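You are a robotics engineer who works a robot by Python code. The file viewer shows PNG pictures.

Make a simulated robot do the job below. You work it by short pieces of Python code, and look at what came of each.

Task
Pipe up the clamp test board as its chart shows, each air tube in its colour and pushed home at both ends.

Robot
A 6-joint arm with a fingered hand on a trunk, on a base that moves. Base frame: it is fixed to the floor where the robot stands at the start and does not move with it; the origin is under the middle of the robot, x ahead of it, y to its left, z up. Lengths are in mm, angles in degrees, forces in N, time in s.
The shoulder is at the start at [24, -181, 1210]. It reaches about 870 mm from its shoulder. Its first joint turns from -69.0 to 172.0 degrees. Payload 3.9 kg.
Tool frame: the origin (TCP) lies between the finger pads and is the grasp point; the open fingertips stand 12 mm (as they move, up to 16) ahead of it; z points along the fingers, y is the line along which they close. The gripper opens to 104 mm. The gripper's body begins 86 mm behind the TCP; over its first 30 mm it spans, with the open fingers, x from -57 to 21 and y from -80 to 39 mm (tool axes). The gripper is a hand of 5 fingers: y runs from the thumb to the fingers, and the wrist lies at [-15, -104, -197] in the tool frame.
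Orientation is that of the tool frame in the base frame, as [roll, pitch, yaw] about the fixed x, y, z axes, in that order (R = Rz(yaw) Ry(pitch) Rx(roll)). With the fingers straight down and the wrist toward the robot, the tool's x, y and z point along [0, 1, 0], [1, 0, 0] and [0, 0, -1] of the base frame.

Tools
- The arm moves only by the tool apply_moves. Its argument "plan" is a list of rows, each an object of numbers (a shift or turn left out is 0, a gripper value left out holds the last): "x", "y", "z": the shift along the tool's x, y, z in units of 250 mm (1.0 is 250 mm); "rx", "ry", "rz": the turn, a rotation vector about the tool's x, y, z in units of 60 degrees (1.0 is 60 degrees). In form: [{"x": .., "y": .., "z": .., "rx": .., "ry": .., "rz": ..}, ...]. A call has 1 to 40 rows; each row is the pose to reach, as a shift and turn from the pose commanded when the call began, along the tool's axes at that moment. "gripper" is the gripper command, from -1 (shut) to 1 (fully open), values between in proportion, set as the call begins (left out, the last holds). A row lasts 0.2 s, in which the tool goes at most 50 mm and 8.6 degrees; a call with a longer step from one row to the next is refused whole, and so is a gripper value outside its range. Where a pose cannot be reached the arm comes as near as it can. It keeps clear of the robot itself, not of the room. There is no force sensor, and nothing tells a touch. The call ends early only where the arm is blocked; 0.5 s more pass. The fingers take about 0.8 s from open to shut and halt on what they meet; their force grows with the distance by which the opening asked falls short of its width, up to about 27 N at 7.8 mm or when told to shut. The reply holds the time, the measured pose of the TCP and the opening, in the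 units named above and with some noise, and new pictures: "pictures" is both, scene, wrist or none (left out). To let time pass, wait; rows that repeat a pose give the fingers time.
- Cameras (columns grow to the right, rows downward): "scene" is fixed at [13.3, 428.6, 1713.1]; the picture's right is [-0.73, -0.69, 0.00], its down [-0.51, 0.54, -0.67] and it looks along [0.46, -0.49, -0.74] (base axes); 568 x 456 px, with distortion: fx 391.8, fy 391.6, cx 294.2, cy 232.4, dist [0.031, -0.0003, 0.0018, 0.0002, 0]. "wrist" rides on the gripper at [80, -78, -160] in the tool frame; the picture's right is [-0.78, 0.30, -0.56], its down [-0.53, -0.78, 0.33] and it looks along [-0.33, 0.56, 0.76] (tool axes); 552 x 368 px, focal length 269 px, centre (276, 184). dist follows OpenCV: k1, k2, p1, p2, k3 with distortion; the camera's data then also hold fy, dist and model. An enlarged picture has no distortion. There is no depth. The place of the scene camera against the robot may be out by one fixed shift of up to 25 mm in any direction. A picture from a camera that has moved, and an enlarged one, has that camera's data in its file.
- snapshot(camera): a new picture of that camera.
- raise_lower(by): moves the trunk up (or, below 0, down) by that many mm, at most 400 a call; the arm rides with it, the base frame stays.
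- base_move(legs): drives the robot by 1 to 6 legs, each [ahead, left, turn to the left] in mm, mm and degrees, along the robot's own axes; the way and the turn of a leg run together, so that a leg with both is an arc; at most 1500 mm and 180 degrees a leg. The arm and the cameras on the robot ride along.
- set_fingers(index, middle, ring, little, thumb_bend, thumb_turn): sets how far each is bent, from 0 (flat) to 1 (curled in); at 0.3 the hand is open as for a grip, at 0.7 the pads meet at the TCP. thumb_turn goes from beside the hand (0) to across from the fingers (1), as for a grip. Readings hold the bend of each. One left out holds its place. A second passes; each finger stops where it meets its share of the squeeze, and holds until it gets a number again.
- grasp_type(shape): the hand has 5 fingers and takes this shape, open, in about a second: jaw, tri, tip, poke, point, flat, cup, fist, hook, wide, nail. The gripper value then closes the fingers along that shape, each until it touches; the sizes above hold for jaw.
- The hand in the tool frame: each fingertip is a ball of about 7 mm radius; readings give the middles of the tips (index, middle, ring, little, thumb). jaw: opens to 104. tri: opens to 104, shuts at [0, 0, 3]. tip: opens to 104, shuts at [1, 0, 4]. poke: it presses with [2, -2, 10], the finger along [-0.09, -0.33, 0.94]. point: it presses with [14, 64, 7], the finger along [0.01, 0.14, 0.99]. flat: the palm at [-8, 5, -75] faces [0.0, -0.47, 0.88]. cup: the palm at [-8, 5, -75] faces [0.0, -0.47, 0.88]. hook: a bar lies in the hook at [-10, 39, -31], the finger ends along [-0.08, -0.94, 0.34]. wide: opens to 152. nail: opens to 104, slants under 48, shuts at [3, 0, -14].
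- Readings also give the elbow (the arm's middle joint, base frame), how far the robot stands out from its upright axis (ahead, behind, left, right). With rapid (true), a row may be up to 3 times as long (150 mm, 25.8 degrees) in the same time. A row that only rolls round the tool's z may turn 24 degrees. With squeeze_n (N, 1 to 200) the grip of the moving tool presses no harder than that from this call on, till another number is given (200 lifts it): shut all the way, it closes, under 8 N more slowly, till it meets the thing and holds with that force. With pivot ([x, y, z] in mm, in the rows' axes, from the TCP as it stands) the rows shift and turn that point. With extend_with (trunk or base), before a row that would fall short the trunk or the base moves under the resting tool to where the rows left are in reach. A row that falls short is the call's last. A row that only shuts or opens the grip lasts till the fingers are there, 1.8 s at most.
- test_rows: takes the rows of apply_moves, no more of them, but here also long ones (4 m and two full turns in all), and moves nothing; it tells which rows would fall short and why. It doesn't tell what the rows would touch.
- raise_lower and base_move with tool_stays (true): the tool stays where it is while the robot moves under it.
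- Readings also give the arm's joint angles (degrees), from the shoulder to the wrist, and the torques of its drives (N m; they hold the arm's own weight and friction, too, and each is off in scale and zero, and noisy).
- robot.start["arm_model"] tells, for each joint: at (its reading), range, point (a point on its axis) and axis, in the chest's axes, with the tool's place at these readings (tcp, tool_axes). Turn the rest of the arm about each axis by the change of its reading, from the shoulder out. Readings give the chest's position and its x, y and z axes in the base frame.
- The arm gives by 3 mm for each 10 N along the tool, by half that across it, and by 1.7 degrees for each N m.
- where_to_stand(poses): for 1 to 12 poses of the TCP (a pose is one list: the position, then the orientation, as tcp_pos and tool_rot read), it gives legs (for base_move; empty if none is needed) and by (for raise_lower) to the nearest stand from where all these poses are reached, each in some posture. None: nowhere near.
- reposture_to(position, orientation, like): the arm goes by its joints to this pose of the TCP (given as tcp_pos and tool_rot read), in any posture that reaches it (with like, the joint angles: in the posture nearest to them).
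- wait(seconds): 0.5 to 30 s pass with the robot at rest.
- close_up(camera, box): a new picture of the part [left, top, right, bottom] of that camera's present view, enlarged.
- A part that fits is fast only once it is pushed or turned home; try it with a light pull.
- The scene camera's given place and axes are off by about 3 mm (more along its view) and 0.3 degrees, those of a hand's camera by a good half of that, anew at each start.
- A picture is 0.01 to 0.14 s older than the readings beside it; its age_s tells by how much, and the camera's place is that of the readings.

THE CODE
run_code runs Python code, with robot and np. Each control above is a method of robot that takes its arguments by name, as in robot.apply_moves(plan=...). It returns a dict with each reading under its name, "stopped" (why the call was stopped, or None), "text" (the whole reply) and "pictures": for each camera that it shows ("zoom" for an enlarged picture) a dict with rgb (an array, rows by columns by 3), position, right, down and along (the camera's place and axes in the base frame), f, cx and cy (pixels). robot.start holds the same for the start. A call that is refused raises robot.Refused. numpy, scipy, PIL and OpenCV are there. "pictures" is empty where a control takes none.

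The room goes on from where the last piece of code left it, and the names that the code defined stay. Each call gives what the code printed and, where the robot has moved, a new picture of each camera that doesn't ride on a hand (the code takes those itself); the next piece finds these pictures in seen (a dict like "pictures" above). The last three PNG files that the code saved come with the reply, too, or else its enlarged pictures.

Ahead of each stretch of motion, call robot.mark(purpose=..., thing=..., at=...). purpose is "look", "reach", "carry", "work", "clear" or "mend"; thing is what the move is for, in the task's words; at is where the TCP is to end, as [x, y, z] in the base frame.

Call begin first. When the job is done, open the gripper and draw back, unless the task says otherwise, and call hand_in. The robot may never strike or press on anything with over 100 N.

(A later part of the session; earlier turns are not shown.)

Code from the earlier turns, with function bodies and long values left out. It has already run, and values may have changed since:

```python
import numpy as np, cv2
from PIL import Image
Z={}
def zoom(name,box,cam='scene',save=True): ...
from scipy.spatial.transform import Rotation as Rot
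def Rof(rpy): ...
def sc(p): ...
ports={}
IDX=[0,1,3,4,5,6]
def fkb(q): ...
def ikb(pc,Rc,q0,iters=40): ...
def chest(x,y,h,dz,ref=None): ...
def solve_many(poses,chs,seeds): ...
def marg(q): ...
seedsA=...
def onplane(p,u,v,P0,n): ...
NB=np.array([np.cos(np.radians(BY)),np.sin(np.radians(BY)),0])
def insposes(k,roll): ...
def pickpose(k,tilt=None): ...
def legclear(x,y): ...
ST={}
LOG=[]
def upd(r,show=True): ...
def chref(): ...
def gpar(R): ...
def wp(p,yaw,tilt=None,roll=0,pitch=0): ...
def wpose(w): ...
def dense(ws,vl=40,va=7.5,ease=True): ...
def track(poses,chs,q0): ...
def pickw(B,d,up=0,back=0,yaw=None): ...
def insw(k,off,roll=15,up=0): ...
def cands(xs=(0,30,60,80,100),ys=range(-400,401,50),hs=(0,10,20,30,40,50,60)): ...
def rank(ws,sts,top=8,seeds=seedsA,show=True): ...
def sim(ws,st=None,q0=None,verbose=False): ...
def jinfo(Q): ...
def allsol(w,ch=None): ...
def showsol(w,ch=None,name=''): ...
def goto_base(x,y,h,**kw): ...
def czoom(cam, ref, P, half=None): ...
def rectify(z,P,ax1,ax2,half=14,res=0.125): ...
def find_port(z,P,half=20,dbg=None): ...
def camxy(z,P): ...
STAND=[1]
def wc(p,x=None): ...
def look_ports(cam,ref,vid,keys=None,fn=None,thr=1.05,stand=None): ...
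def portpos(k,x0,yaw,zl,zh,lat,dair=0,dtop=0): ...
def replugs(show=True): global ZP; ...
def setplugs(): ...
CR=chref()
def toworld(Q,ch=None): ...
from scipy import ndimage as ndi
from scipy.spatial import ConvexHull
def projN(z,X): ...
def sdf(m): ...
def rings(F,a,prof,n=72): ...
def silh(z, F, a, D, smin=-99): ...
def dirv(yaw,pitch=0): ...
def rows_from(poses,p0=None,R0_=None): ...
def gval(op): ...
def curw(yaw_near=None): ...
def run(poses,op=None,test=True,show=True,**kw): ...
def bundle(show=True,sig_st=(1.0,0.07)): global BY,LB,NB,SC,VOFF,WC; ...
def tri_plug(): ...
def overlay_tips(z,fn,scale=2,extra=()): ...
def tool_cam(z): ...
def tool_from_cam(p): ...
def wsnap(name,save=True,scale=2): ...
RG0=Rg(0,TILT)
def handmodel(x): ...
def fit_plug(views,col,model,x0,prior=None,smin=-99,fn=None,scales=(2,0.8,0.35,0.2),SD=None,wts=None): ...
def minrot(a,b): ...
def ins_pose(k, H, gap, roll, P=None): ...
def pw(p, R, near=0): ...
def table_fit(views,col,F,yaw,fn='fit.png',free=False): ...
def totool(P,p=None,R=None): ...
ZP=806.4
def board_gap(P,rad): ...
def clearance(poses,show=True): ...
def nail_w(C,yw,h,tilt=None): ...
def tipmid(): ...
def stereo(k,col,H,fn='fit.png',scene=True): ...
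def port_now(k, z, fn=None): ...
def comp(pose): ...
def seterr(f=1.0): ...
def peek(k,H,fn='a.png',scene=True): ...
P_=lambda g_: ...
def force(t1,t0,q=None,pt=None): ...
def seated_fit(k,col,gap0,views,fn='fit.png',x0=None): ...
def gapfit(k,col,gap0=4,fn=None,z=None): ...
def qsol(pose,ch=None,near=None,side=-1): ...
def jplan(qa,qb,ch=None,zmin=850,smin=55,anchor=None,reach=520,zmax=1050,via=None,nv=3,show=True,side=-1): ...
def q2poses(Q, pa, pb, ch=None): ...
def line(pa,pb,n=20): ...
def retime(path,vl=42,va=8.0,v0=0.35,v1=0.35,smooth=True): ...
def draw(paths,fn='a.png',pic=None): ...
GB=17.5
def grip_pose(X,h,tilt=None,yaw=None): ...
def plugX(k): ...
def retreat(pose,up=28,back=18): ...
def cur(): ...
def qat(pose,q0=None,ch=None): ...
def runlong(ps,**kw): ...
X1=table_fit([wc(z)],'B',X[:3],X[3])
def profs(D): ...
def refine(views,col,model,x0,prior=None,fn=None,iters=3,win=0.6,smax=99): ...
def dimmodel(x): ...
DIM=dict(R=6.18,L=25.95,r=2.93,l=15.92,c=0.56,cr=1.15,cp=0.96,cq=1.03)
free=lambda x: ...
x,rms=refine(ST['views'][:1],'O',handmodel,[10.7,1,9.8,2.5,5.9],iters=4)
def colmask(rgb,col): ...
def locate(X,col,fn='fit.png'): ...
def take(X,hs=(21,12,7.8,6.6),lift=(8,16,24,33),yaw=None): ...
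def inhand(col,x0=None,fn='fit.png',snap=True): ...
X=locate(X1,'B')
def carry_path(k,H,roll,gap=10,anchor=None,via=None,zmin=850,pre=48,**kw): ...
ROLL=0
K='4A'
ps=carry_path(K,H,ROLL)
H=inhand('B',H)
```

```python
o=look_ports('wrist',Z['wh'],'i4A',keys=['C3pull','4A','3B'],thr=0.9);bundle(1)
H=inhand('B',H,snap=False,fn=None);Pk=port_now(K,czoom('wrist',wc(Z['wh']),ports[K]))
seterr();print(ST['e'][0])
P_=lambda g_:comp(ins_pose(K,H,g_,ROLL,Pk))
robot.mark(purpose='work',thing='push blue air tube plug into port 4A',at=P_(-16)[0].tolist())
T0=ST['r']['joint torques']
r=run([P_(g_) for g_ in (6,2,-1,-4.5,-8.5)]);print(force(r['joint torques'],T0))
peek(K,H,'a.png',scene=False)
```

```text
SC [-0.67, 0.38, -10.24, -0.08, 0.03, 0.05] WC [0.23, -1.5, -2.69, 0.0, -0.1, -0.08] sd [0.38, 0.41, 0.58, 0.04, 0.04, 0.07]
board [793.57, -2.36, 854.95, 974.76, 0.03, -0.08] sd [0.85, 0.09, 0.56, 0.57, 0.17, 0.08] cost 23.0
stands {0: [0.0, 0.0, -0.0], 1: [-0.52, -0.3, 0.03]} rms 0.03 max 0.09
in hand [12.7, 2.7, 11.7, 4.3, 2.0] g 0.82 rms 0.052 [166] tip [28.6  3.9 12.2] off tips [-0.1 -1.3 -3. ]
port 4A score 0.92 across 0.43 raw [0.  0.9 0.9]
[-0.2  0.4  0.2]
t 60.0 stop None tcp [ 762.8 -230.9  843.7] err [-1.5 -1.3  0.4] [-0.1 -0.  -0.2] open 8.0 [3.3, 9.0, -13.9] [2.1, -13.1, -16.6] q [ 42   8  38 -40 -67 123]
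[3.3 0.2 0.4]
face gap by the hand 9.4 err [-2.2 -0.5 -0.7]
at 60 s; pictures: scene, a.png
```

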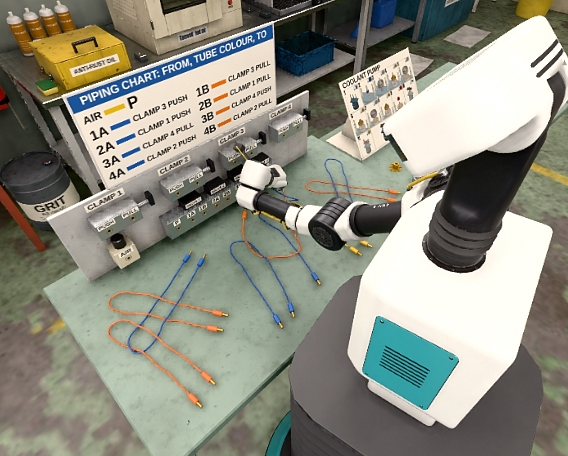

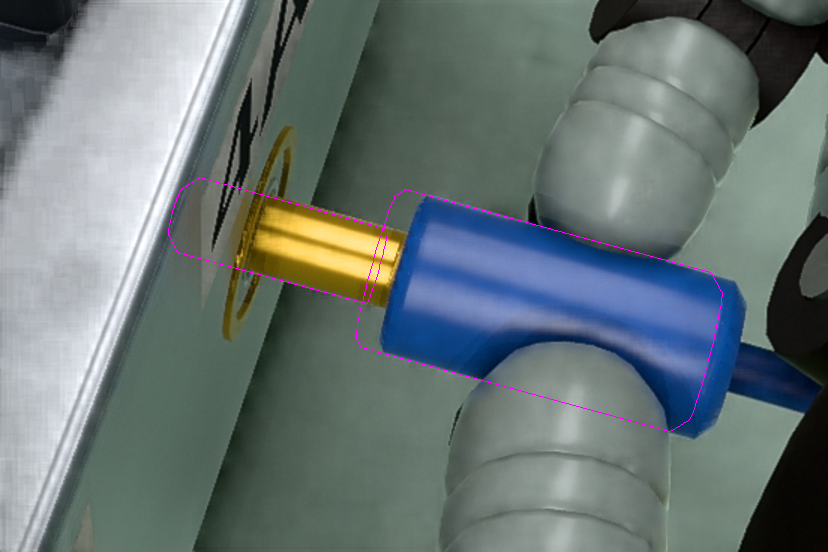

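```python
r=run([P_(g_) for g_ in (-8.5,-8.5,-8.5,-8.5,-12,-16,-20)],op=0,squeeze_n=200);print(force(r['joint torques'],T0))
peek(K,H,'a.png',scene=False);gapfit(K,'B',5)
```

```text
t 61.9 stop None tcp [ 771.1 -230.2  843.1] err [-4.7 -0.1 -0.2] [-0.1 -0.  -0.1] open 4.5 [3.9, 7.4, -13.0] [1.0, -11.8, -16.0] q [ 45   8  31 -41 -64 126]
[14.4 -2.9 -2.2]
face gap by the hand 0.3 err [-4.6  0.  -1.2]
4A gap 3.7 yaw -1.0 off 0.3 0.53
at 62 s; pictures: scene, a.png
```

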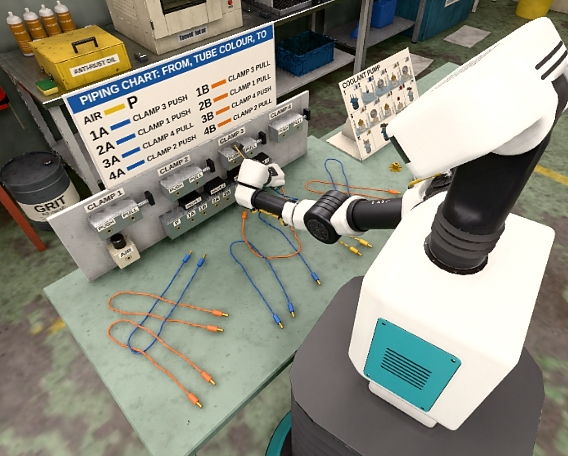

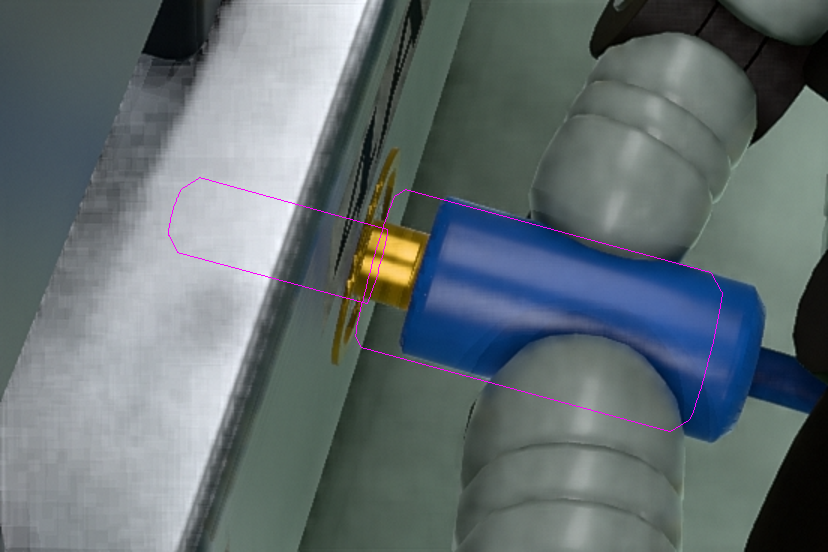

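```python
r=run([P_(g_) for g_ in (-24,-27.5)]);print(force(r['joint torques'],T0))
peek(K,H,'a.png',scene=False);g=gapfit(K,'B',0)
if g<1.2:
    r=run([P_(g_) for g_ in (-21,-16,-13.5)]);print(force(r['joint torques'],T0))
    peek(K,H,'b.png',scene=False);gapfit(K,'B',0)
```

```text
t 62.6 stop None tcp [ 775.5 -231.   841.5] err [-7.8 -0.6 -1.8] [-0.1  0.1 -0.2] open 5.0 [3.9, 7.4, -13.0] [1.0, -11.8, -16.0] q [ 48   8  25 -42 -62 127]
[18.  -2.6 -1. ]
face gap by the hand -5.7 err [-6.  -0.3 -0.7]
4A gap -1.6 yaw -0.3 off -0.2 0.63
t 63.7 stop None tcp [ 773.5 -229.1  843.2] err [ 4.2  0.7 -0.1] [ 0.1 -0.2  0.2] open 3.5 [3.9, 7.4, -13.0] [1.7, -11.8, -15.7] q [ 44   8  34 -40 -65 124]
[-9.2 -0.1  2.4]
face gap by the hand -1.1 err [3.3 1.1 1.6]
4A gap 0.9 yaw -1.1 off 0.4 0.54
at 64 s; pictures: scene, a.png, b.png
```

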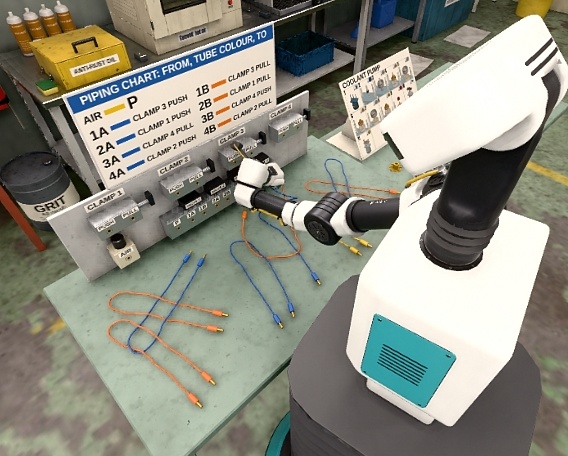

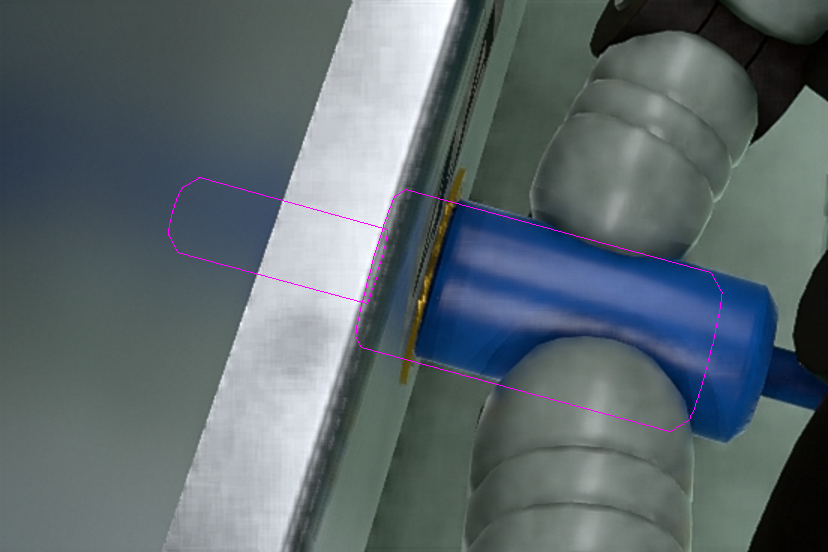

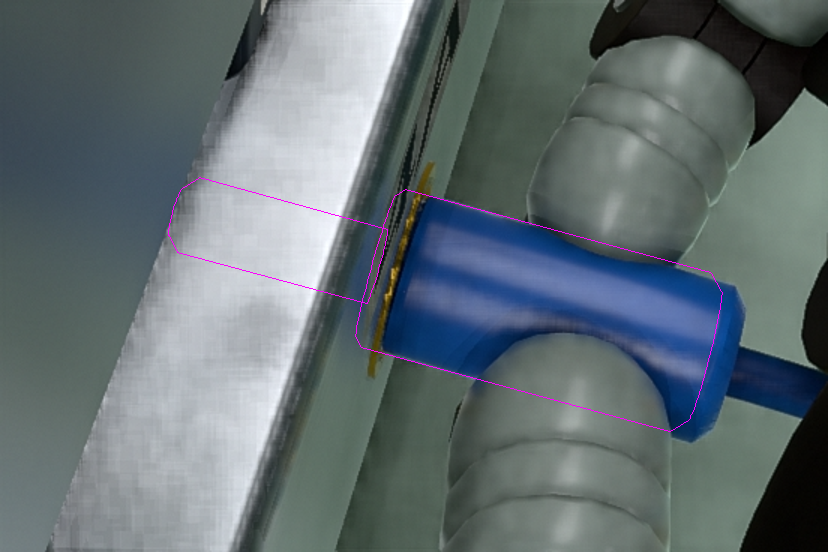

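```python
def release(g0=-17.5,up=30,back=18):
    robot.mark(purpose='clear',thing='air tube plug in port '+K,at=retreat(P_(g0),up,back)[0].tolist())
    return run([P_(g0),P_(g0),retreat(P_(g0),12,3),retreat(P_(g0),up,back)],op=23)
r=release()
w=wsnap('w14')
zt=tool_cam(w)
z=czoom('wrist',wc(w),ST['p']+ST['R']@[2,-30,-22],half=60);Image.fromarray(z['rgb']).resize((1104,736),Image.BICUBIC).save('a.png');Z['th']=z
ST['zw']=wc(czoom('wrist',wc(w),ports['4A']-13*NB));gapfit('4A','B',0,fn='b.png')
ST['zw']=wc(czoom('wrist',wc(w),ports['4B']-13*NB));gapfit('4B','O',0)
```

```text
t 65.1 stop None tcp [ 756.3 -227.3  874.9] err [-0.2  0.7  0.9] [-0.1 -0.1  0. ] open 25.9 [1.9, 20.2, -14.0] [1.7, -20.5, -15.0] q [ 39   8  49 -37 -74 118]
4A gap -0.6 yaw -0.8 off 0.1 0.8
4B gap -0.7 yaw 0.2 off -0.1 0.79
at 65 s; pictures: scene, w14.png, a.png, b.png
```

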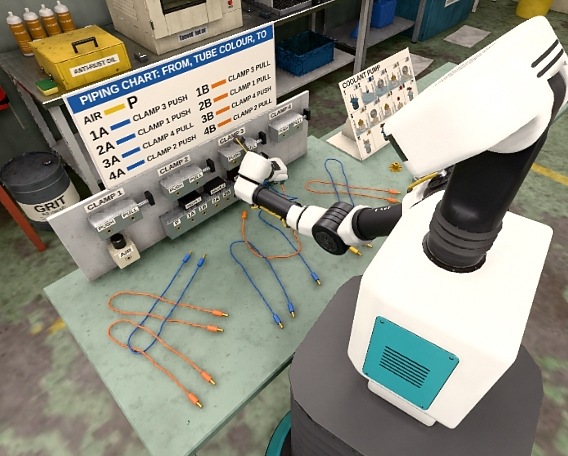

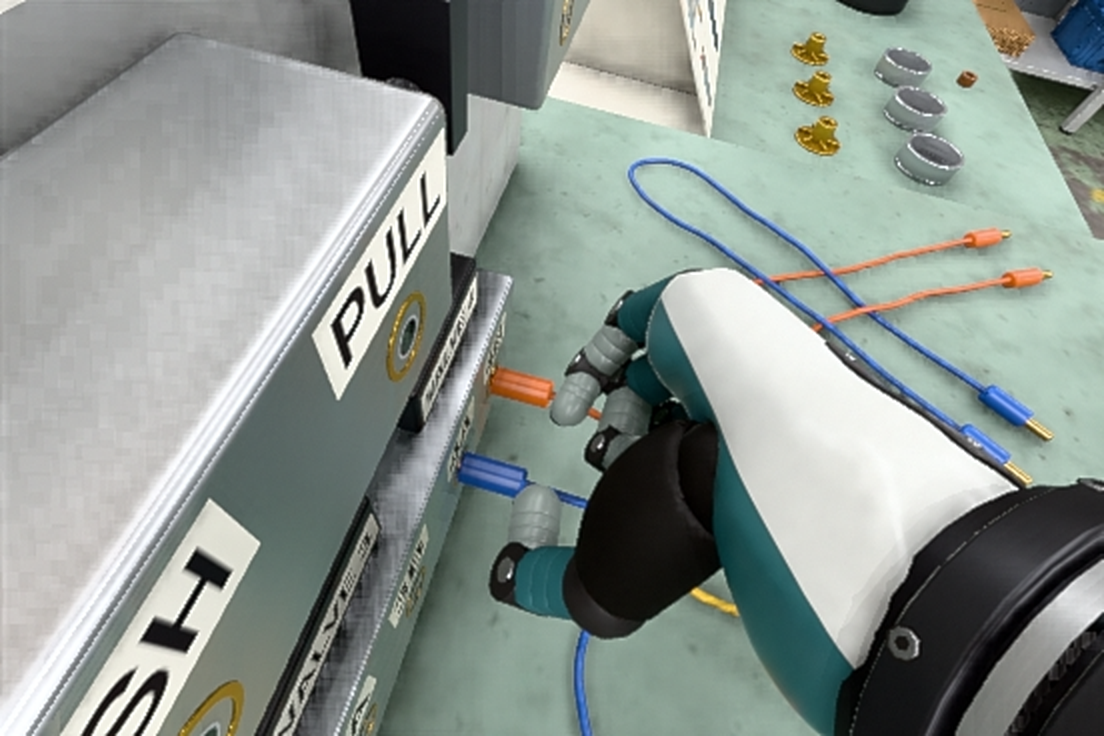

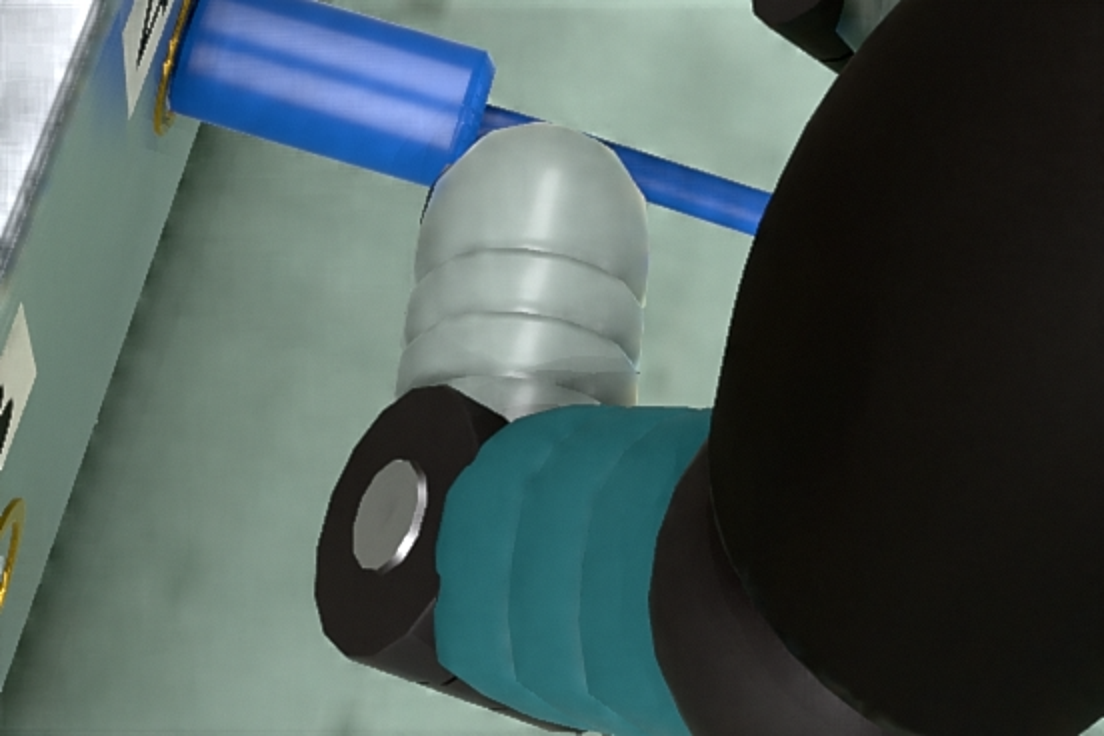

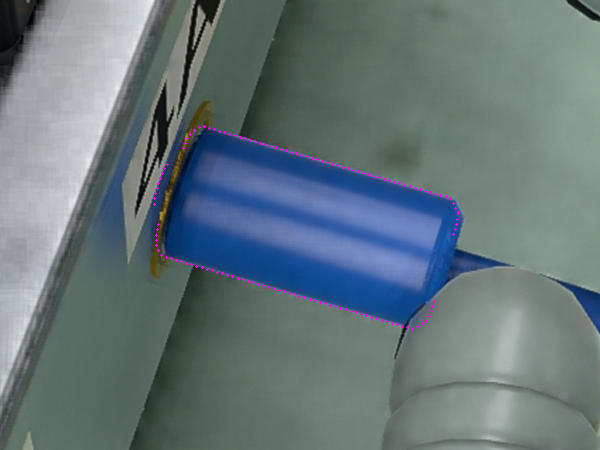

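```python
zt=tool_cam(Z['th'])
for xx in (10,11.5,13):
    P=onplane(zt,195,257.5,[xx,0,0],np.array([1.,0,0]));print(P,'link',np.linalg.norm((P-ST['tips'][4])[1:]),'plug frame about the tips',RG0@(np.r_[2,P[1:]]-np.array([2,0,-14.6])))
L_=[l for l in LOG if l['time_s']==31.5][0];pp_,RR_=np.array(L_['tcp_pos']),Rof(L_['tool_rot']);zs_=dict(ST['views'][1])
for xx in (-6,-8): print('scene',onplane(zs_,280,238,[xx,0,0],np.array([1.,0,0])),L_['fingertips'][4])
H0=np.array([12.7,2.5,11.5,3.5,2.2])
def best_stand(items,xs=(0,30,60,85),ys=range(-400,401,50),hs=(0,10,20,30,40,50,60,70),dzs=(0,),top=6,show=True):
    sts_=[st+(dz,) for st in cands(xs,ys,hs) for dz in dzs];chs=[chest(*st,CR) for st in sts_]
    q,e=solve_many(items,chs,seedsA[[0,1,3,4]]);sv=-jinfo(q.reshape(-1,7)).reshape(e.shape)
    sco=np.where((e<2e-3)&(q[...,5]<0),np.minimum(marg(q),sv*80),-9);S=sco.max(-1);tot=S.min(-1);o=np.argsort(-tot)[:top]
    if show:
        for i in o: print(sts_[i],np.round(S[i]).astype(int),[np.round(q[i,j,sco[i,j].argmax()][IDX]).astype(int).tolist() for j in range(min(len(items),3))])
    return sts_,S
CR=chref()
pk_=lambda k:[grip_pose(plugX(k),7),grip_pose(plugX(k),60)]
print('O4a');best_stand(pk_('O4a'),ys=range(-450,100,50),dzs=(0,60))
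print('O4a+3B');best_stand(pk_('O4a')+[ins_pose('3B',H0,-28,0),ins_pose('3B',H0,40,0)],ys=range(-450,100,50),dzs=(0,60))
print('3B,B4b,3A');best_stand([ins_pose('3B',H0,-28,0),ins_pose('3B',H0,40,0)]+pk_('B4b')+[ins_pose('3A',H0,-28,0)],ys=range(-450,200,50),dzs=(0,60));
```

```text
[ 10.  -43.1 -22.9] link 23.969892403279022 plug frame about the tips [-4.1 43.1  7.2]
[ 11.5 -43.9 -25.8] link 25.806736752156688 plug frame about the tips [-5.6 43.9  9.7]
[ 13.  -44.7 -28.8] link 27.8644921758666 plug frame about the tips [-7.1 44.7 12.3]
scene [ -6.  -29.  -17.4] [1.9, -12.2, -14.3]
scene [ -8.  -32.5 -20. ] [1.9, -12.2, -14.3]
O4a
(0, -400, 50, 60) [25 24] [[-9, 46, 77, 92, -90, -72], [-17, 57, 88, 103, -84, -66]]
(0, -350, 50, 60) [23 21] [[-14, 51, 74, 98, -88, -78], [-24, 64, 86, 111, -80, -74]]
(30, -250, 40, 60) [20 21] [[-11, 50, 71, 92, -95, -87], [-21, 62, 83, 105, -89, -81]]
(60, -250, 40, 60) [24 19] [[-19, 52, 79, 96, -90, -84], [-30, 66, 90, 110, -81, -81]]
(30, -300, 40, 60) [19 24] [[-8, 46, 76, 88, -96, -80], [-16, 57, 88, 100, -91, -73]]
(30, -200, 40, 60) [19 19] [[-12, 53, 64, 94, -96, -95], [-25, 65, 77, 109, -89, -90]]
O4a+3B
(60, -100, 40, 60) [13 15 15 27] [[-16, 56, 50, 96, -96, -112], [-35, 69, 66, 117, -88, -107], [37, 15, 32, -34, -76, 146]]
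(60, -100, 30, 0) [11 14 17 24] [[-12, 60, 67, 95, -104, -99], [-25, 74, 77, 113, -95, -96], [45, 6, 33, -41, -80, 140]]
(60, -100, 50, 60) [12 10 22 20] [[-33, 58, 47, 114, -88, -118], [-56, 72, 62, 137, -79, -119], [24, 25, 48, -21, -84, 147]]
(85, -50, 30, 0) [13 10 27 22] [[-18, 63, 62, 98, -102, -108], [-37, 80, 72, 121, -91, -107], [33, 10, 52, -36, -85, 133]]
(60, -150, 30, 0) [14 15  9 22] [[-13, 59, 76, 96, -101, -90], [-24, 74, 85, 113, -93, -88], [53, 2, 18, -45, -77, 147]]
(30, -100, 40, 0) [14  8 17 21] [[-24, 66, 58, 109, -96, -107], [-48, 85, 67, 136, -84, -111], [42, 17, 35, -32, -81, 140]]
3B,B4b,3A
(85, 50, 20, 0) [24 30 15 13 23] [[36, 10, 47, -37, -76, 127], [22, 9, 71, -36, -85, 124], [-9, 63, 54, 120, -79, -69]]
(85, 50, 10, 0) [15 21 14 18 12] [[47, 0, 29, -47, -69, 131], [30, -2, 60, -46, -78, 122], [14, 50, 51, 95, -91, -64]]
(60, 50, 20, 0) [17 32 12 14 15] [[44, 10, 34, -39, -71, 130], [27, 9, 63, -36, -83, 125], [3, 59, 46, 110, -85, -69]]
(85, 0, 20, 0) [23 26 19 11 20] [[39, 5, 43, -42, -78, 131], [25, 3, 67, -42, -86, 126], [-18, 65, 70, 124, -68, -62]]
(85, 0, 30, 60) [21 31 16 11 18] [[31, 14, 42, -34, -74, 138], [17, 12, 66, -33, -84, 136], [-22, 60, 53, 132, -68, -76]]
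(60, 0, 20, 0) [15 27 18 15 10] [[47, 6, 29, -43, -72, 134], [30, 4, 60, -42, -84, 127], [-9, 61, 64, 116, -74, -60]]
at 65 s; pictures: none, as the robot has not moved
```

```python
zoom('x',[230,140,410,290]);Image.fromarray(Z['x']['rgb']).resize((1136,906),Image.BICUBIC).save('x.png')
best_stand(pk_('B4b')+[ins_pose('3A',H0,-28,10),ins_pose('3A',H0,40,10)]+pk_('B4a')+[ins_pose('C4pull',H0,-28,15),ins_pose('C4pull',H0,40,15)],xs=(0,30,60,75,85),ys=range(-300,200,25),hs=(0,5,10,15,20,25,30),dzs=(0,-40),top=10);
```

```text
x (453, 568, 3) 1183.8 206.4 279.2
(85, 50, 10, -40) [18 18 21 19 20 20 24 20] [[7, 57, 62, 103, -88, -57], [0, 66, 72, 114, -84, -52], [46, -2, 44, -36, -77, 123]]
(75, 25, 15, 0) [18 18 18 22 19 20 24 23] [[1, 56, 60, 107, -82, -61], [-8, 67, 71, 119, -76, -56], [46, 1, 36, -36, -72, 130]]
(85, 0, 15, 0) [21 17 20 18 22 21 27 20] [[-6, 58, 69, 110, -76, -57], [-15, 70, 79, 123, -69, -54], [44, -2, 39, -38, -75, 131]]
(85, 25, 15, 0) [18 17 21 21 20 20 25 22] [[-3, 58, 62, 109, -80, -61], [-13, 69, 73, 122, -74, -57], [43, 1, 42, -36, -75, 129]]
(75, 50, 10, -40) [17 18 20 19 19 20 22 21] [[11, 55, 59, 100, -90, -58], [4, 63, 70, 110, -87, -51], [49, -2, 39, -36, -75, 125]]
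(75, 0, 15, 0) [20 18 17 19 22 21 26 21] [[-3, 56, 67, 107, -78, -56], [-11, 67, 77, 119, -72, -52], [47, -1, 33, -38, -72, 133]]
(85, 25, 10, 0) [18 20 16 16 20 22 24 23] [[8, 51, 60, 98, -87, -59], [1, 59, 72, 107, -83, -52], [48, -4, 32, -40, -70, 131]]
(75, 25, 10, -40) [20 19 19 16 22 22 24 19] [[6, 55, 67, 102, -86, -53], [1, 64, 76, 112, -83, -48], [50, -4, 36, -38, -75, 127]]
(85, 25, 10, -40) [20 18 19 16 22 21 26 17] [[3, 57, 70, 105, -84, -53], [-3, 67, 78, 115, -80, -49], [47, -4, 42, -38, -77, 125]]
(85, -25, 15, 0) [22 17 18 16 24 21 27 18] [[-8, 58, 75, 109, -72, -53], [-17, 70, 84, 122, -65, -50], [46, -4, 35, -40, -74, 134]]
at 65 s; pictures: x.png
```

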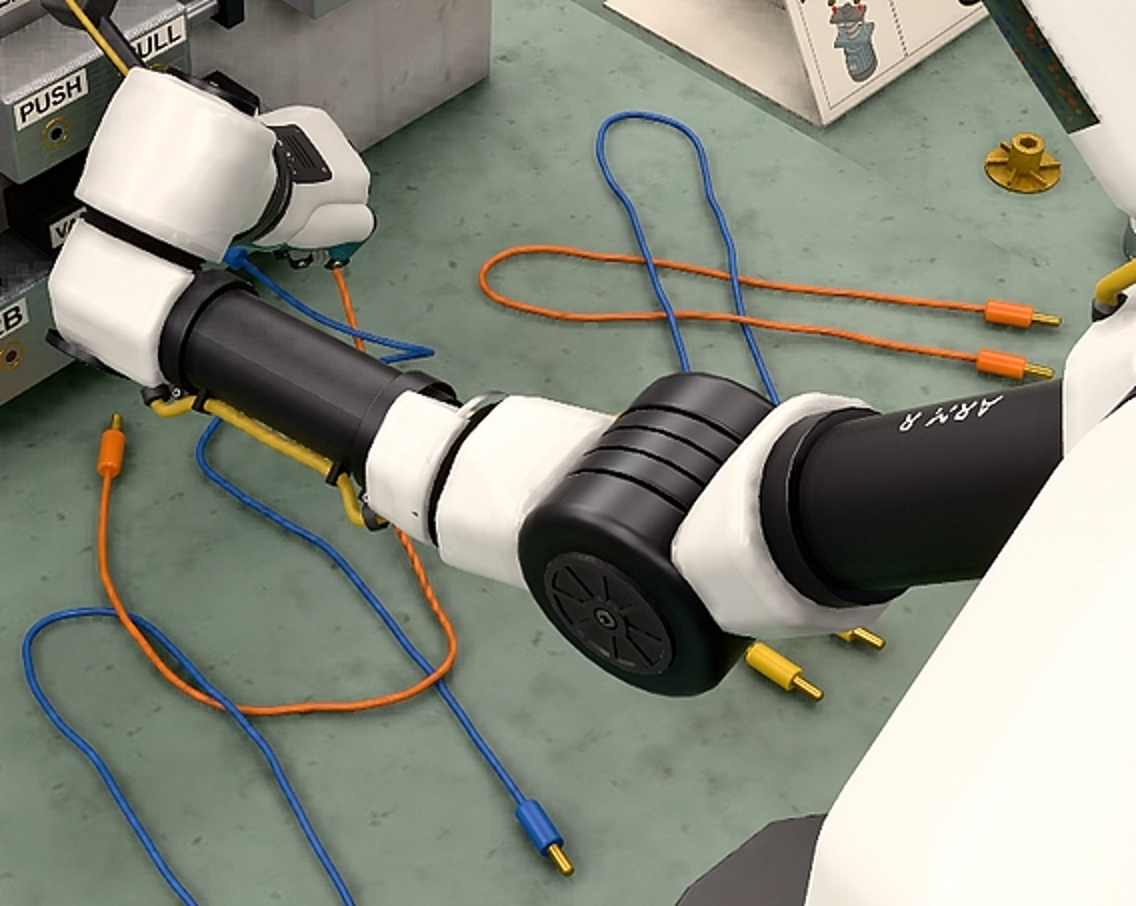

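```python
def T2(st): return np.array([st[0],st[1],0.]),Rot.from_euler('z',st[2],degrees=True).as_matrix()
def ride(pose,a,b):
    (ta,Ra),(tb,Rb)=T2(a),T2(b);M=Rb@Ra.T;return M@(pose[0]-ta)+tb,M@pose[1]
def drive(st,hold=True):
    b0=ST['base'].copy();c0=cur()
    clearance([ride(c0,b0,b0+(np.array(st[:3])-b0)*t) for t in np.linspace(0,1,9)])
    r=goto_base(*st[:3]);STAND[0]+=1;wsnap('wh',save=False)
    c1=ride(c0,b0,ST['base']);print('ridden aim - measured',c1[0]-ST['p']);ST['cp'],ST['cR']=ST['p'].copy(),ST['R'].copy();return r
def swing(pb,tail=(),q=None,op=None,**kw):
    pa=cur();qb=qsol(pb) if q is None else q;Q=jplan(qat(pa),qb,**kw);path=q2poses(Q,pa,pb);p_=pb
    for t in tail: path+=line(p_,t);p_=t
    ps=retime(path);print(len(ps));clearance(ps);return ps
X=plugX('B4b');st=(76,10,15)
pb=ride(grip_pose(X,85),st,ST['base']);print(pb[0]);ps=swing(pb,zmin=860)
robot.mark(purpose='reach',thing='blue air tube plug for 3A',at=grip_pose(X,7)[0].tolist())
r=run(ps)
r=drive(st)
X=locate(X,'B');Image.fromarray(Z['wh']['rgb']).resize((1104,736),Image.LANCZOS).save('w.png')
```

```text
[ 444.1 -314.   871.3]
jplan cost 44 marg 31 sv 0.19
22
clear board/table {'cam': (44, 239), 'stalk': (62, 227), 'body': (48, 104), 'thumbbase': (37, 108), 'knuck': (48, 85), 'wrist': (77, 176), 'little': (82, 75), 'ring': (65, 73), 'mid': (50, 75)}
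t 70.0 stop None tcp [ 442.4 -314.1  872.3] err [-1.7 -0.1  1. ] [ 0.1 -0.2  0. ] open 24.2 [1.8, 18.7, -14.3] [1.7, -20.5, -15.0] q [-18  76  80 129 -67 -54]
clear board/table {'cam': (322, 239), 'stalk': (303, 227), 'body': (212, 104), 'thumbbase': (269, 108), 'knuck': (208, 92), 'wrist': (215, 176), 'little': (233, 78), 'ring': (239, 78), 'mid': (245, 83)}
leg [-16.1 -86.5] 5.199999999999999
t 71.5 stop None tcp [481.3, -363.8, 873.1] [-179.9, -29.9, 139.7] open 24.2 idx [1.8, 18.7, -14.3] thumb [1.7, -20.5, -15.0] 
  q [-18.2, 76.1, 0.0, 80.6, 129.3, -67.0, -54.0] base [79.7, 12.9, 15.3] chest [56.6, 2.0, 1282.7]
ridden aim - measured [ 5.6  2.5 -2.6]
plug [ 472.8 -359.   805.9  143.2    1.1] g 0.48 rms 0.027 [82] moved [-0.3  0.3 -0.5  3.4  1.1]
at 71 s; pictures: scene, fit.png, w.png
```

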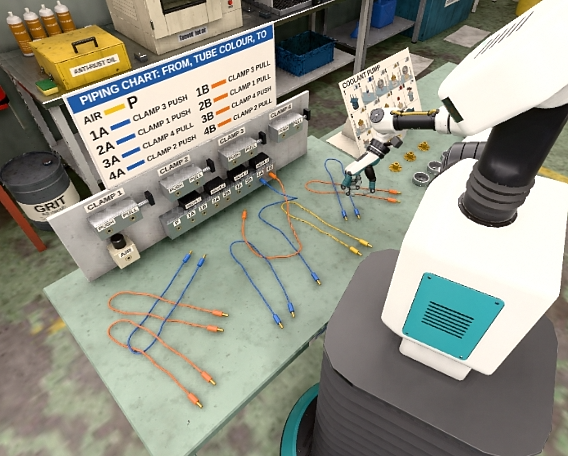

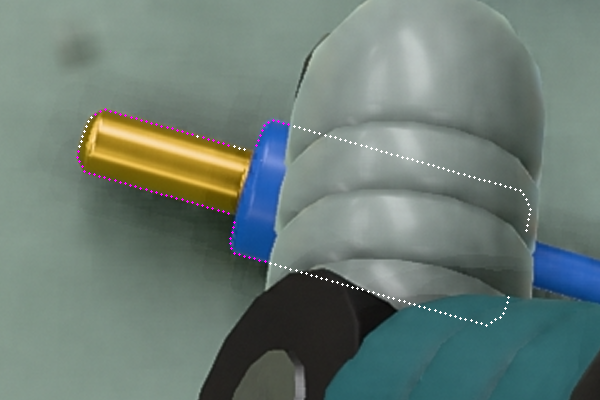

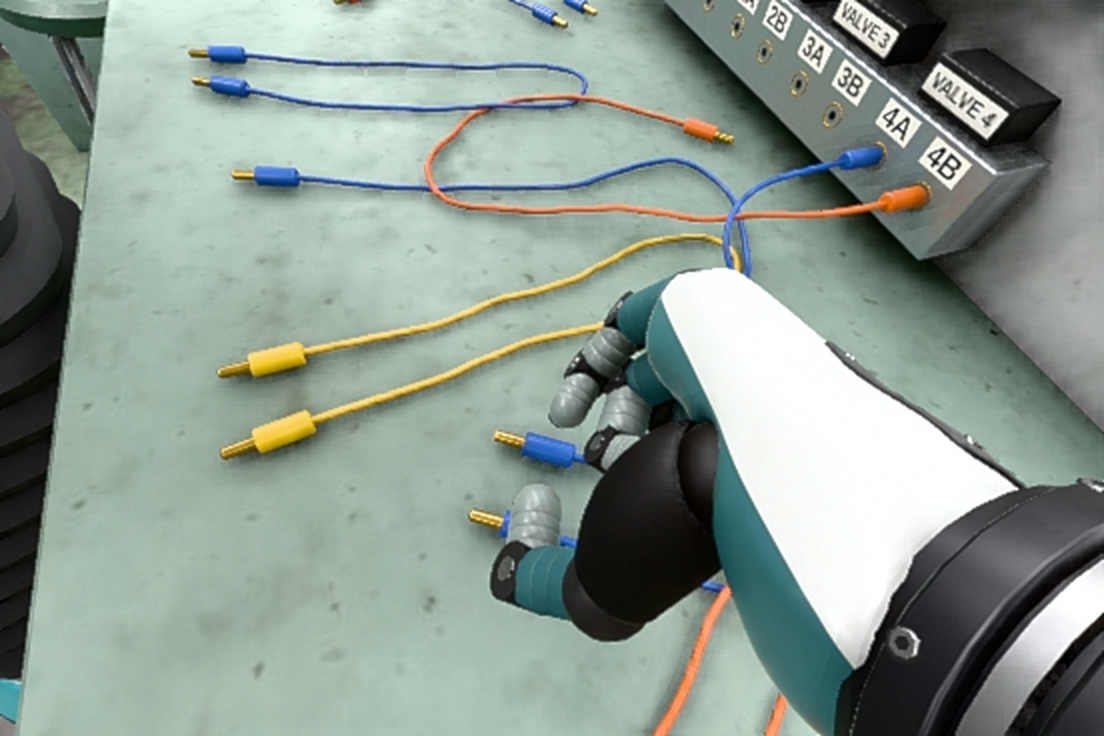

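```python
o=look_ports('wrist',Z['wh'],'v2',keys=['1A','1B','2A','2B','3A','3B','C3pull','C4push'],fn='pw.png');bundle(1)
X=locate(X,'B',fn=None)
r=run(retime(line(cur(),grip_pose(X,30)),v0=.5,v1=.5))
X=locate(X,'B');print(ST['p']-ST['cp'])
```

```text
SC [-0.64, 0.36, -10.3, -0.08, 0.02, 0.03] WC [0.31, -1.5, -2.7, 0.01, -0.09, -0.04] sd [0.37, 0.36, 0.53, 0.04, 0.04, 0.07]
board [793.82, -2.37, 855.06, 974.86, 0.03, -0.1] sd [0.76, 0.08, 0.53, 0.53, 0.17, 0.08] cost 25.0
stands {0: [0.0, 0.0, -0.0], 1: [-0.46, -0.46, 0.05], 2: [-0.31, 0.1, -0.04]} rms 0.03 max 0.08
plug [ 472.6 -359.   805.9  143.3    1.2] g 0.48 rms 0.024 [82] moved [-0.1 -0.  -0.   0.   0.1]
t 72.4 stop None tcp [ 482.6 -366.3  814.8] err [-0.1 -0.7 -1.5] [ 0.4  0.1 -0.3] open 24.2 [1.8, 18.7, -14.3] [1.7, -20.5, -15.0] q [ -4  60  70 111 -79 -57]
plug [ 472.  -359.2  806.8  143.    -0.7] g 0.77 rms 0.028 [154] moved [-0.6 -0.1  0.9 -0.3 -1.9]
[-0.3 -1.  -1.7]
at 72 s; pictures: scene, pw.png, fit.png
```

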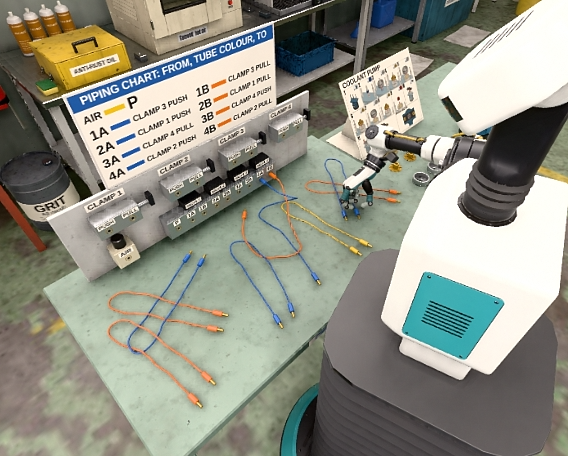

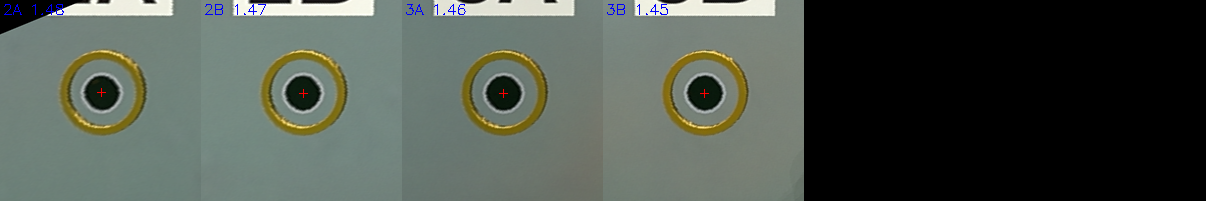

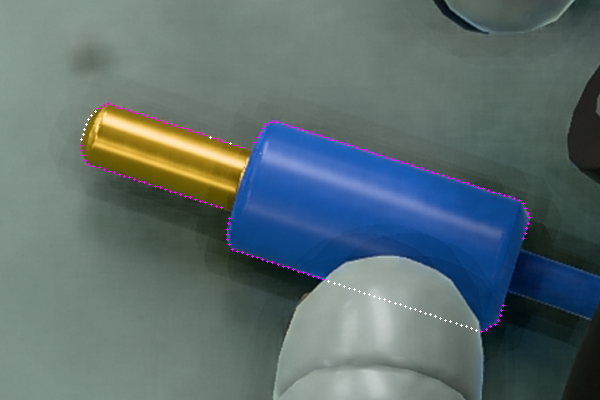

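```python
def rebase(): ST['cp'],ST['cR']=ST['p'].copy(),ST['R'].copy()
def grab(X,hs=(19,11.5,7.8,6.6),yaw=None,tilt=None):
    ps=[grip_pose(X,h,tilt,yaw) for h in hs];run(ps)
    r=run(ps[-1:]*4,op=0,squeeze_n=5);return r
def carry_path(k,H,roll,gap=10,anchor=None,via=None,zmin=860,pre=48,lift=34,up=14,**kw):
    p0_=cur();first=[(p0_[0]+[0,0,h],p0_[1]) for h in (7,15)] if lift else [];pa=(p0_[0]+[0,0,lift],p0_[1])
    pb=ins_pose(k,H,pre,roll);pb=(pb[0]+[0,0,up],pb[1]);pc=ins_pose(k,H,gap+12,roll);pd=ins_pose(k,H,gap,roll)
    qb=qsol(pb);Q=jplan(qat(pa),qb,zmin=zmin,anchor=anchor,via=via,**kw)
    ps=first+retime((line(first[-1],pa) if lift else [])+q2poses(Q,pa,pb)+line(pb,pc)+line(pc,pd),v0=0.25,v1=0.15);print(len(ps));clearance(ps);return ps
def at_port(col,x0,vid=None):
    global H,Pk,P_,T0
    H=inhand(col,x0);Image.fromarray(Z['wh']['rgb']).resize((1104,736),Image.LANCZOS).save('w.png')
    Pk=port_now(K,czoom('wrist',wc(Z['wh']),ports[K]));print('err',ST['p']-ST['cp']);rebase()
    P_=lambda g_:ins_pose(K,H,g_,ROLL,Pk);T0=ST['r']['joint torques']
rebase();r=grab(X)
assert 5.5<r['opening']<12
K='3A';ROLL=10
ps=carry_path(K,H0,ROLL)
robot.mark(purpose='carry',thing='blue air tube plug to port 3A',at=ins_pose(K,H0,-16,ROLL)[0].tolist())
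r=run(ps);at_port('B',H0)
```

```text
t 73.5 stop None tcp [ 481.7 -367.2  795.3] err [-0.4 -1.5  2.4] [-0.5 -0.   0.4] open 24.0 [1.4, 17.5, -13.7] [1.7, -20.5, -15.0] q [ -1  56  66 106 -81 -59]
t 74.9 stop None tcp [ 482.  -366.8  793.6] err [-0.1 -1.1  0.7] [-0.3 -0.1  0.5] open 9.6 [4.8, 10.4, -13.7] [2.9, -12.7, -16.6] q [ -1  56  66 106 -81 -59]
jplan cost 45 marg 19 sv 0.24
27
clear board/table {'cam': (35, 167), 'stalk': (63, 156), 'body': (55, 33), 'thumbbase': (43, 37), 'knuck': (55, 21), 'wrist': (82, 105), 'little': (88, 6), 'ring': (70, 6), 'mid': (55, 12)}
t 80.9 stop None tcp [ 749.  -135.4  842.5] err [-0.6  1.8 -1.4] [-0.2 -0.   0.5] open 7.1 [3.5, 9.1, -13.5] [3.2, -12.5, -14.8] q [ 36  -2  54 -38 -80 127]
in hand [13.4, 2.5, 13.0, 3.4, 7.8] g 0.81 rms 0.057 [166] tip [29.2  3.4 15.2] off tips [ 0.2 -0.3 -3.3]
port 3A score 1.05 across 0.46 raw [0.1 1.4 3.4]
err [-0.8  1.4 -0.4]
at 81 s; pictures: scene, fit.png, w.png
```

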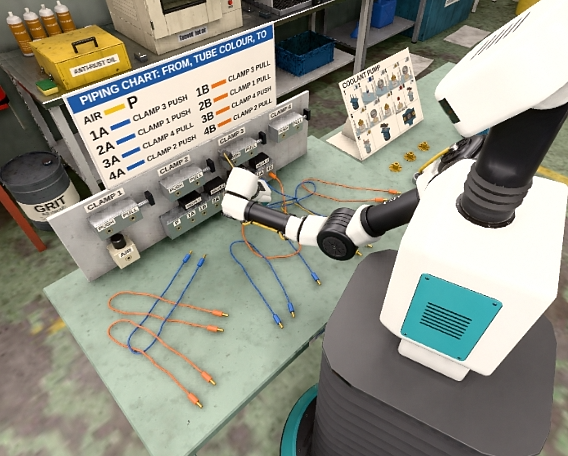

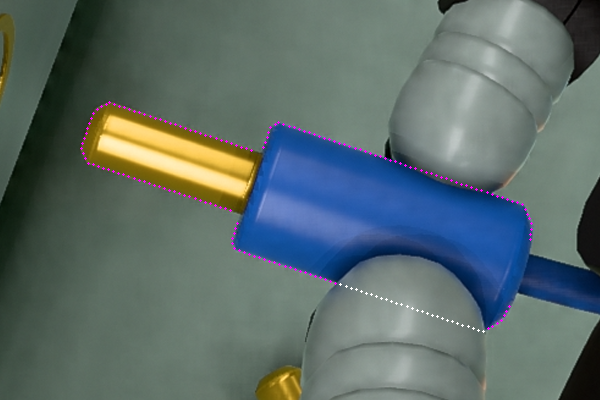

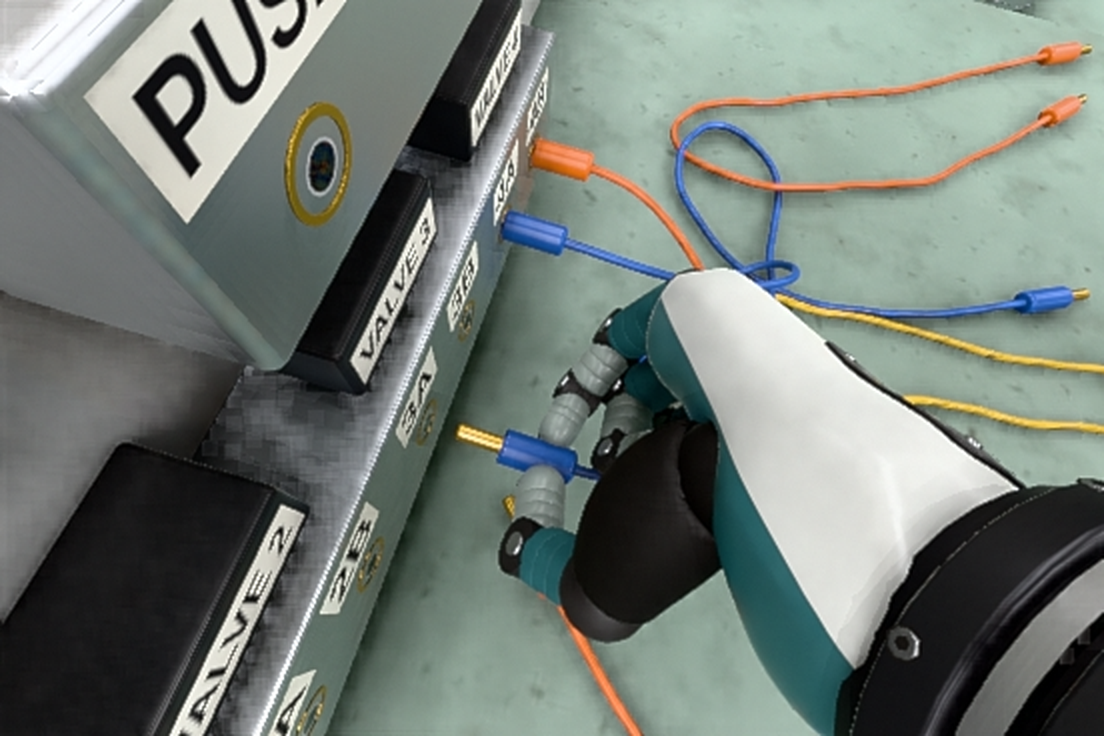

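```python
def pic(col,gap0,label):
    w=wsnap('wh',save=False);F,a,_=handmodel(H);Pw=ST['p']+ST['R']@F
    zw=wc(czoom('wrist',wc(w),Pw-5*NB));ST['zw']=zw;im=zw['rgb'].copy();pb,pp=profs(DIM)
    U=projN(zw,rings(Pw,ST['R']@a,pb));cv2.polylines(im,[U[ConvexHull(U).vertices].round().astype(np.int32)],True,(255,0,255),1)
    g=gapfit(K,col,gap0);f_=force(ST['r']['joint torques'],T0);hg=(ports[K]-Pw)@NB
    print('   ',label,'gap %.1f hand %.1f force'%(g,hg),f_);cv2.putText(im,'%s %s gap %.1f F %.0f'%(K,label,g,f_[0]),(5,20),0,0.6,(255,255,0),2);PICS.append(im)
    n=len(PICS);ims=PICS+[im*0]*(n%2);Image.fromarray(np.vstack([np.hstack(ims[i:i+2]) for i in range(0,len(ims),2)])).save('ins.png')
    return g,hg
def enter(col):
    global PICS;PICS=[]
    c=clearance([P_(g_) for g_ in (0,-22)]);assert c['cam'][0]>=4,'camera'
    robot.mark(purpose='work',thing='push air tube plug into port '+K,at=P_(-16)[0].tolist())
    p0_=cur();first=P_(5);n=int(np.degrees(Rot.from_matrix(first[1]@p0_[1].T).magnitude())//6)+1
    run(line(p0_,first,n+1)[1:]+[P_(g_) for g_ in (2,0,-2,-4.5,-6.5)])
    g,hg=pic(col,10,'in');return g<13.2 and g-hg<3.5
def home(col,deep=-27.5):
    run([P_(g_) for g_ in (-6.5,-6.5,-6.5,-10,-14,-18,-22,-25,deep)],op=0,squeeze_n=200)
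    g,hg=pic(col,0,'push')
    if g>1.0:
        run([P_(deep-2.5),P_(deep-4.5)]);g,hg=pic(col,0,'push more');deep-=4.5
    if g>1.0: return None
    g0=-15.9+(hg-g)+1.5   # about where the arm rests without force
    run([P_((deep+g0)/2),P_(g0),P_(g0+3.5)]);g,hg=pic(col,0,'pull')
    return g0 if g<1.8 else None
for roll in (10,20,30): print(roll,clearance([ins_pose(K,H,-22,roll)],False)['cam'],qsol(ins_pose(K,H,-30,roll)))
ROLL=20
ok=enter('B');print(ok)
if ok: G0=home('B');print(G0)
```

```text
10 (16, 223) [ 51.7   0.2   0.   26.9 -34.1 -73.4 128.5]
20 (16, 229) [ 48.3   2.7   0.   37.2 -21.8 -75.4 123.3]
30 (16, 229) [ 46.1   5.8   0.   44.   -9.3 -76.7 120.2]
clear board/table {'cam': (16, 228), 'stalk': (30, 225), 'body': (17, 88), 'thumbbase': (6, 99), 'knuck': (19, 58), 'wrist': (43, 189), 'little': (56, 53), 'ring': (38, 46), 'mid': (23, 45)}
t 82.9 stop None tcp [ 763.  -136.   842.4] err [-1.3 -0.7 -1.6] [-0.1  0.2 -0.1] open 7.2 [4.4, 9.4, -14.1] [3.2, -12.5, -14.8] q [ 41   2  51 -22 -82 122]
3A gap 11.8 yaw 0.4 off -0.1 0.63
    in gap 11.8 hand 10.8 force [ 3.  -0.4  0.1]
True
t 85.0 stop None tcp [ 778.8 -135.7  843.7] err [-6.5  0.5 -0.3] [-0.2  0.3 -0. ] open 5.6 [3.7, 9.9, -12.4] [0.7, -10.8, -16.0] q [ 46   2  41 -22 -78 123]
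3A gap 34.3 yaw -0.3 off 0.2 0.04
    push gap 34.3 hand -3.7 force [18.9 -4.5 -3.4]
t 85.6 stop None tcp [ 780.5 -135.1  842.3] err [-9.3  1.3 -1.7] [-0.1  0.4 -0.1] open 6.1 [3.7, 9.9, -12.4] [-1.8, -10.8, -17.5] q [ 47   2  39 -22 -77 124]
3A gap -121.1 yaw 0.0 off 0.0 1.0
    push more gap -121.1 hand -7.2 force [22.2 -3.7 -1.8]
Traceback (most recent call last):
  File "code82", line 29, in <module>
    if ok: G0=home('B');print(G0)
              ~~~~^^^^^
  File "code82", line 24, in home
    run([P_((deep+g0)/2),P_(g0),P_(g0+3.5)]);g,hg=pic(col,0,'pull')
    ~~~^^^^^^^^^^^^^^^^^^^^^^^^^^^^^^^^^^^^^
  File "code36", line 11, in run
    r=upd(robot.apply_moves(plan=rows,**kw),False);ST['cp'],ST['cR']=poses[-1][0].copy(),poses[-1][1].copy()
          ~~~~~~~~~~~~~~~~~^^^^^^^^^^^^^^^^
Refused: row 1 steps farther than a row can; nothing moved
at 86 s; pictures: scene, ins.png
```

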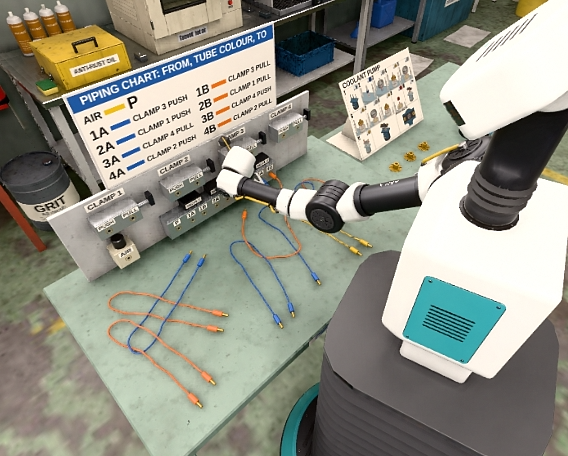

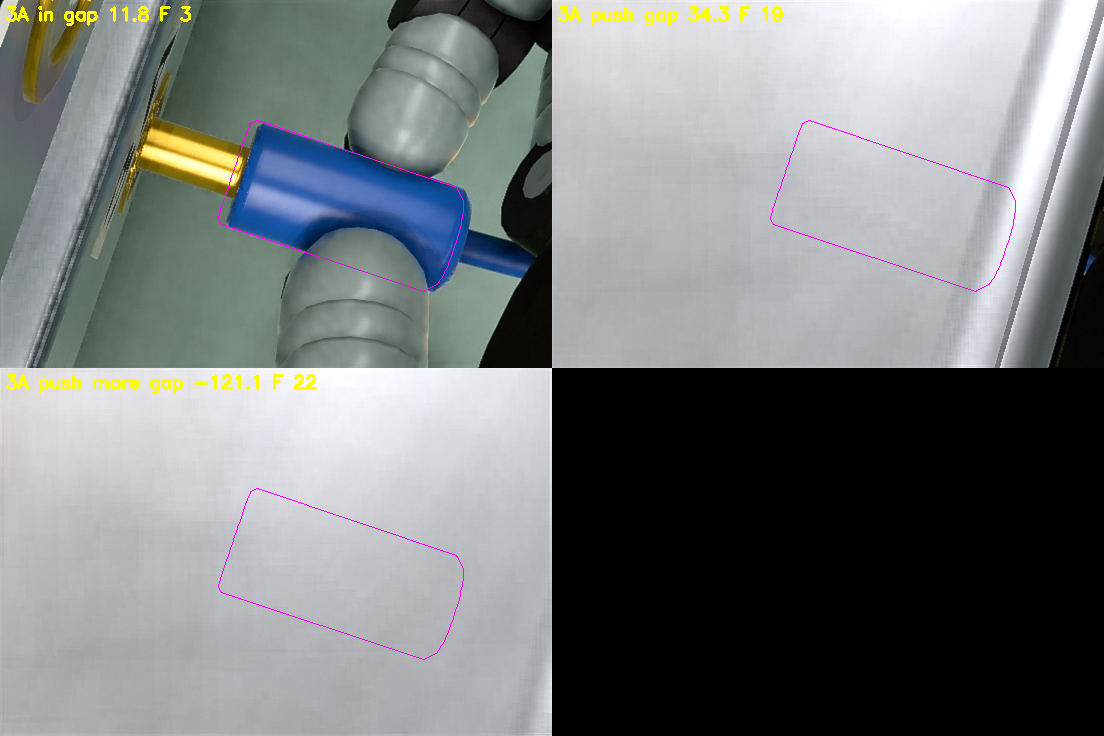

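```python
r=run([P_(-26),P_(-20),P_(-16.5)]);print(force(r['joint torques'],T0))
wsnap('wh',save=False);F,a,_=handmodel(H);print('hand gap',(ports[K]-ST['p']-ST['R']@F)@NB)
zs=sc(czoom('scene',sc(Z['s0']),ports[K]-20*NB));im=np.array(Image.fromarray(zs['rgb']).resize((1136,906),Image.BICUBIC))
U=projN(zs,rings(ports[K],NB,profs(DIM)[0]));cv2.polylines(im,[((U[ConvexHull(U).vertices]+.5)*2-.5).round().astype(np.int32)],True,(255,0,255),1);Image.fromarray(im).save('a.png')
```

```text
t 86.4 stop None tcp [ 777.1 -135.   843.7] err [ 2.8  0.7 -0.3] [-0.2  0.1 -0. ] open 4.8 [4.7, 9.4, -12.5] [1.4, -10.9, -15.7] q [ 44   2  45 -22 -79 123]
[-6.3 -1.2  3.2]
hand gap -4.096292045824712
at 86 s; pictures: scene, a.png
```

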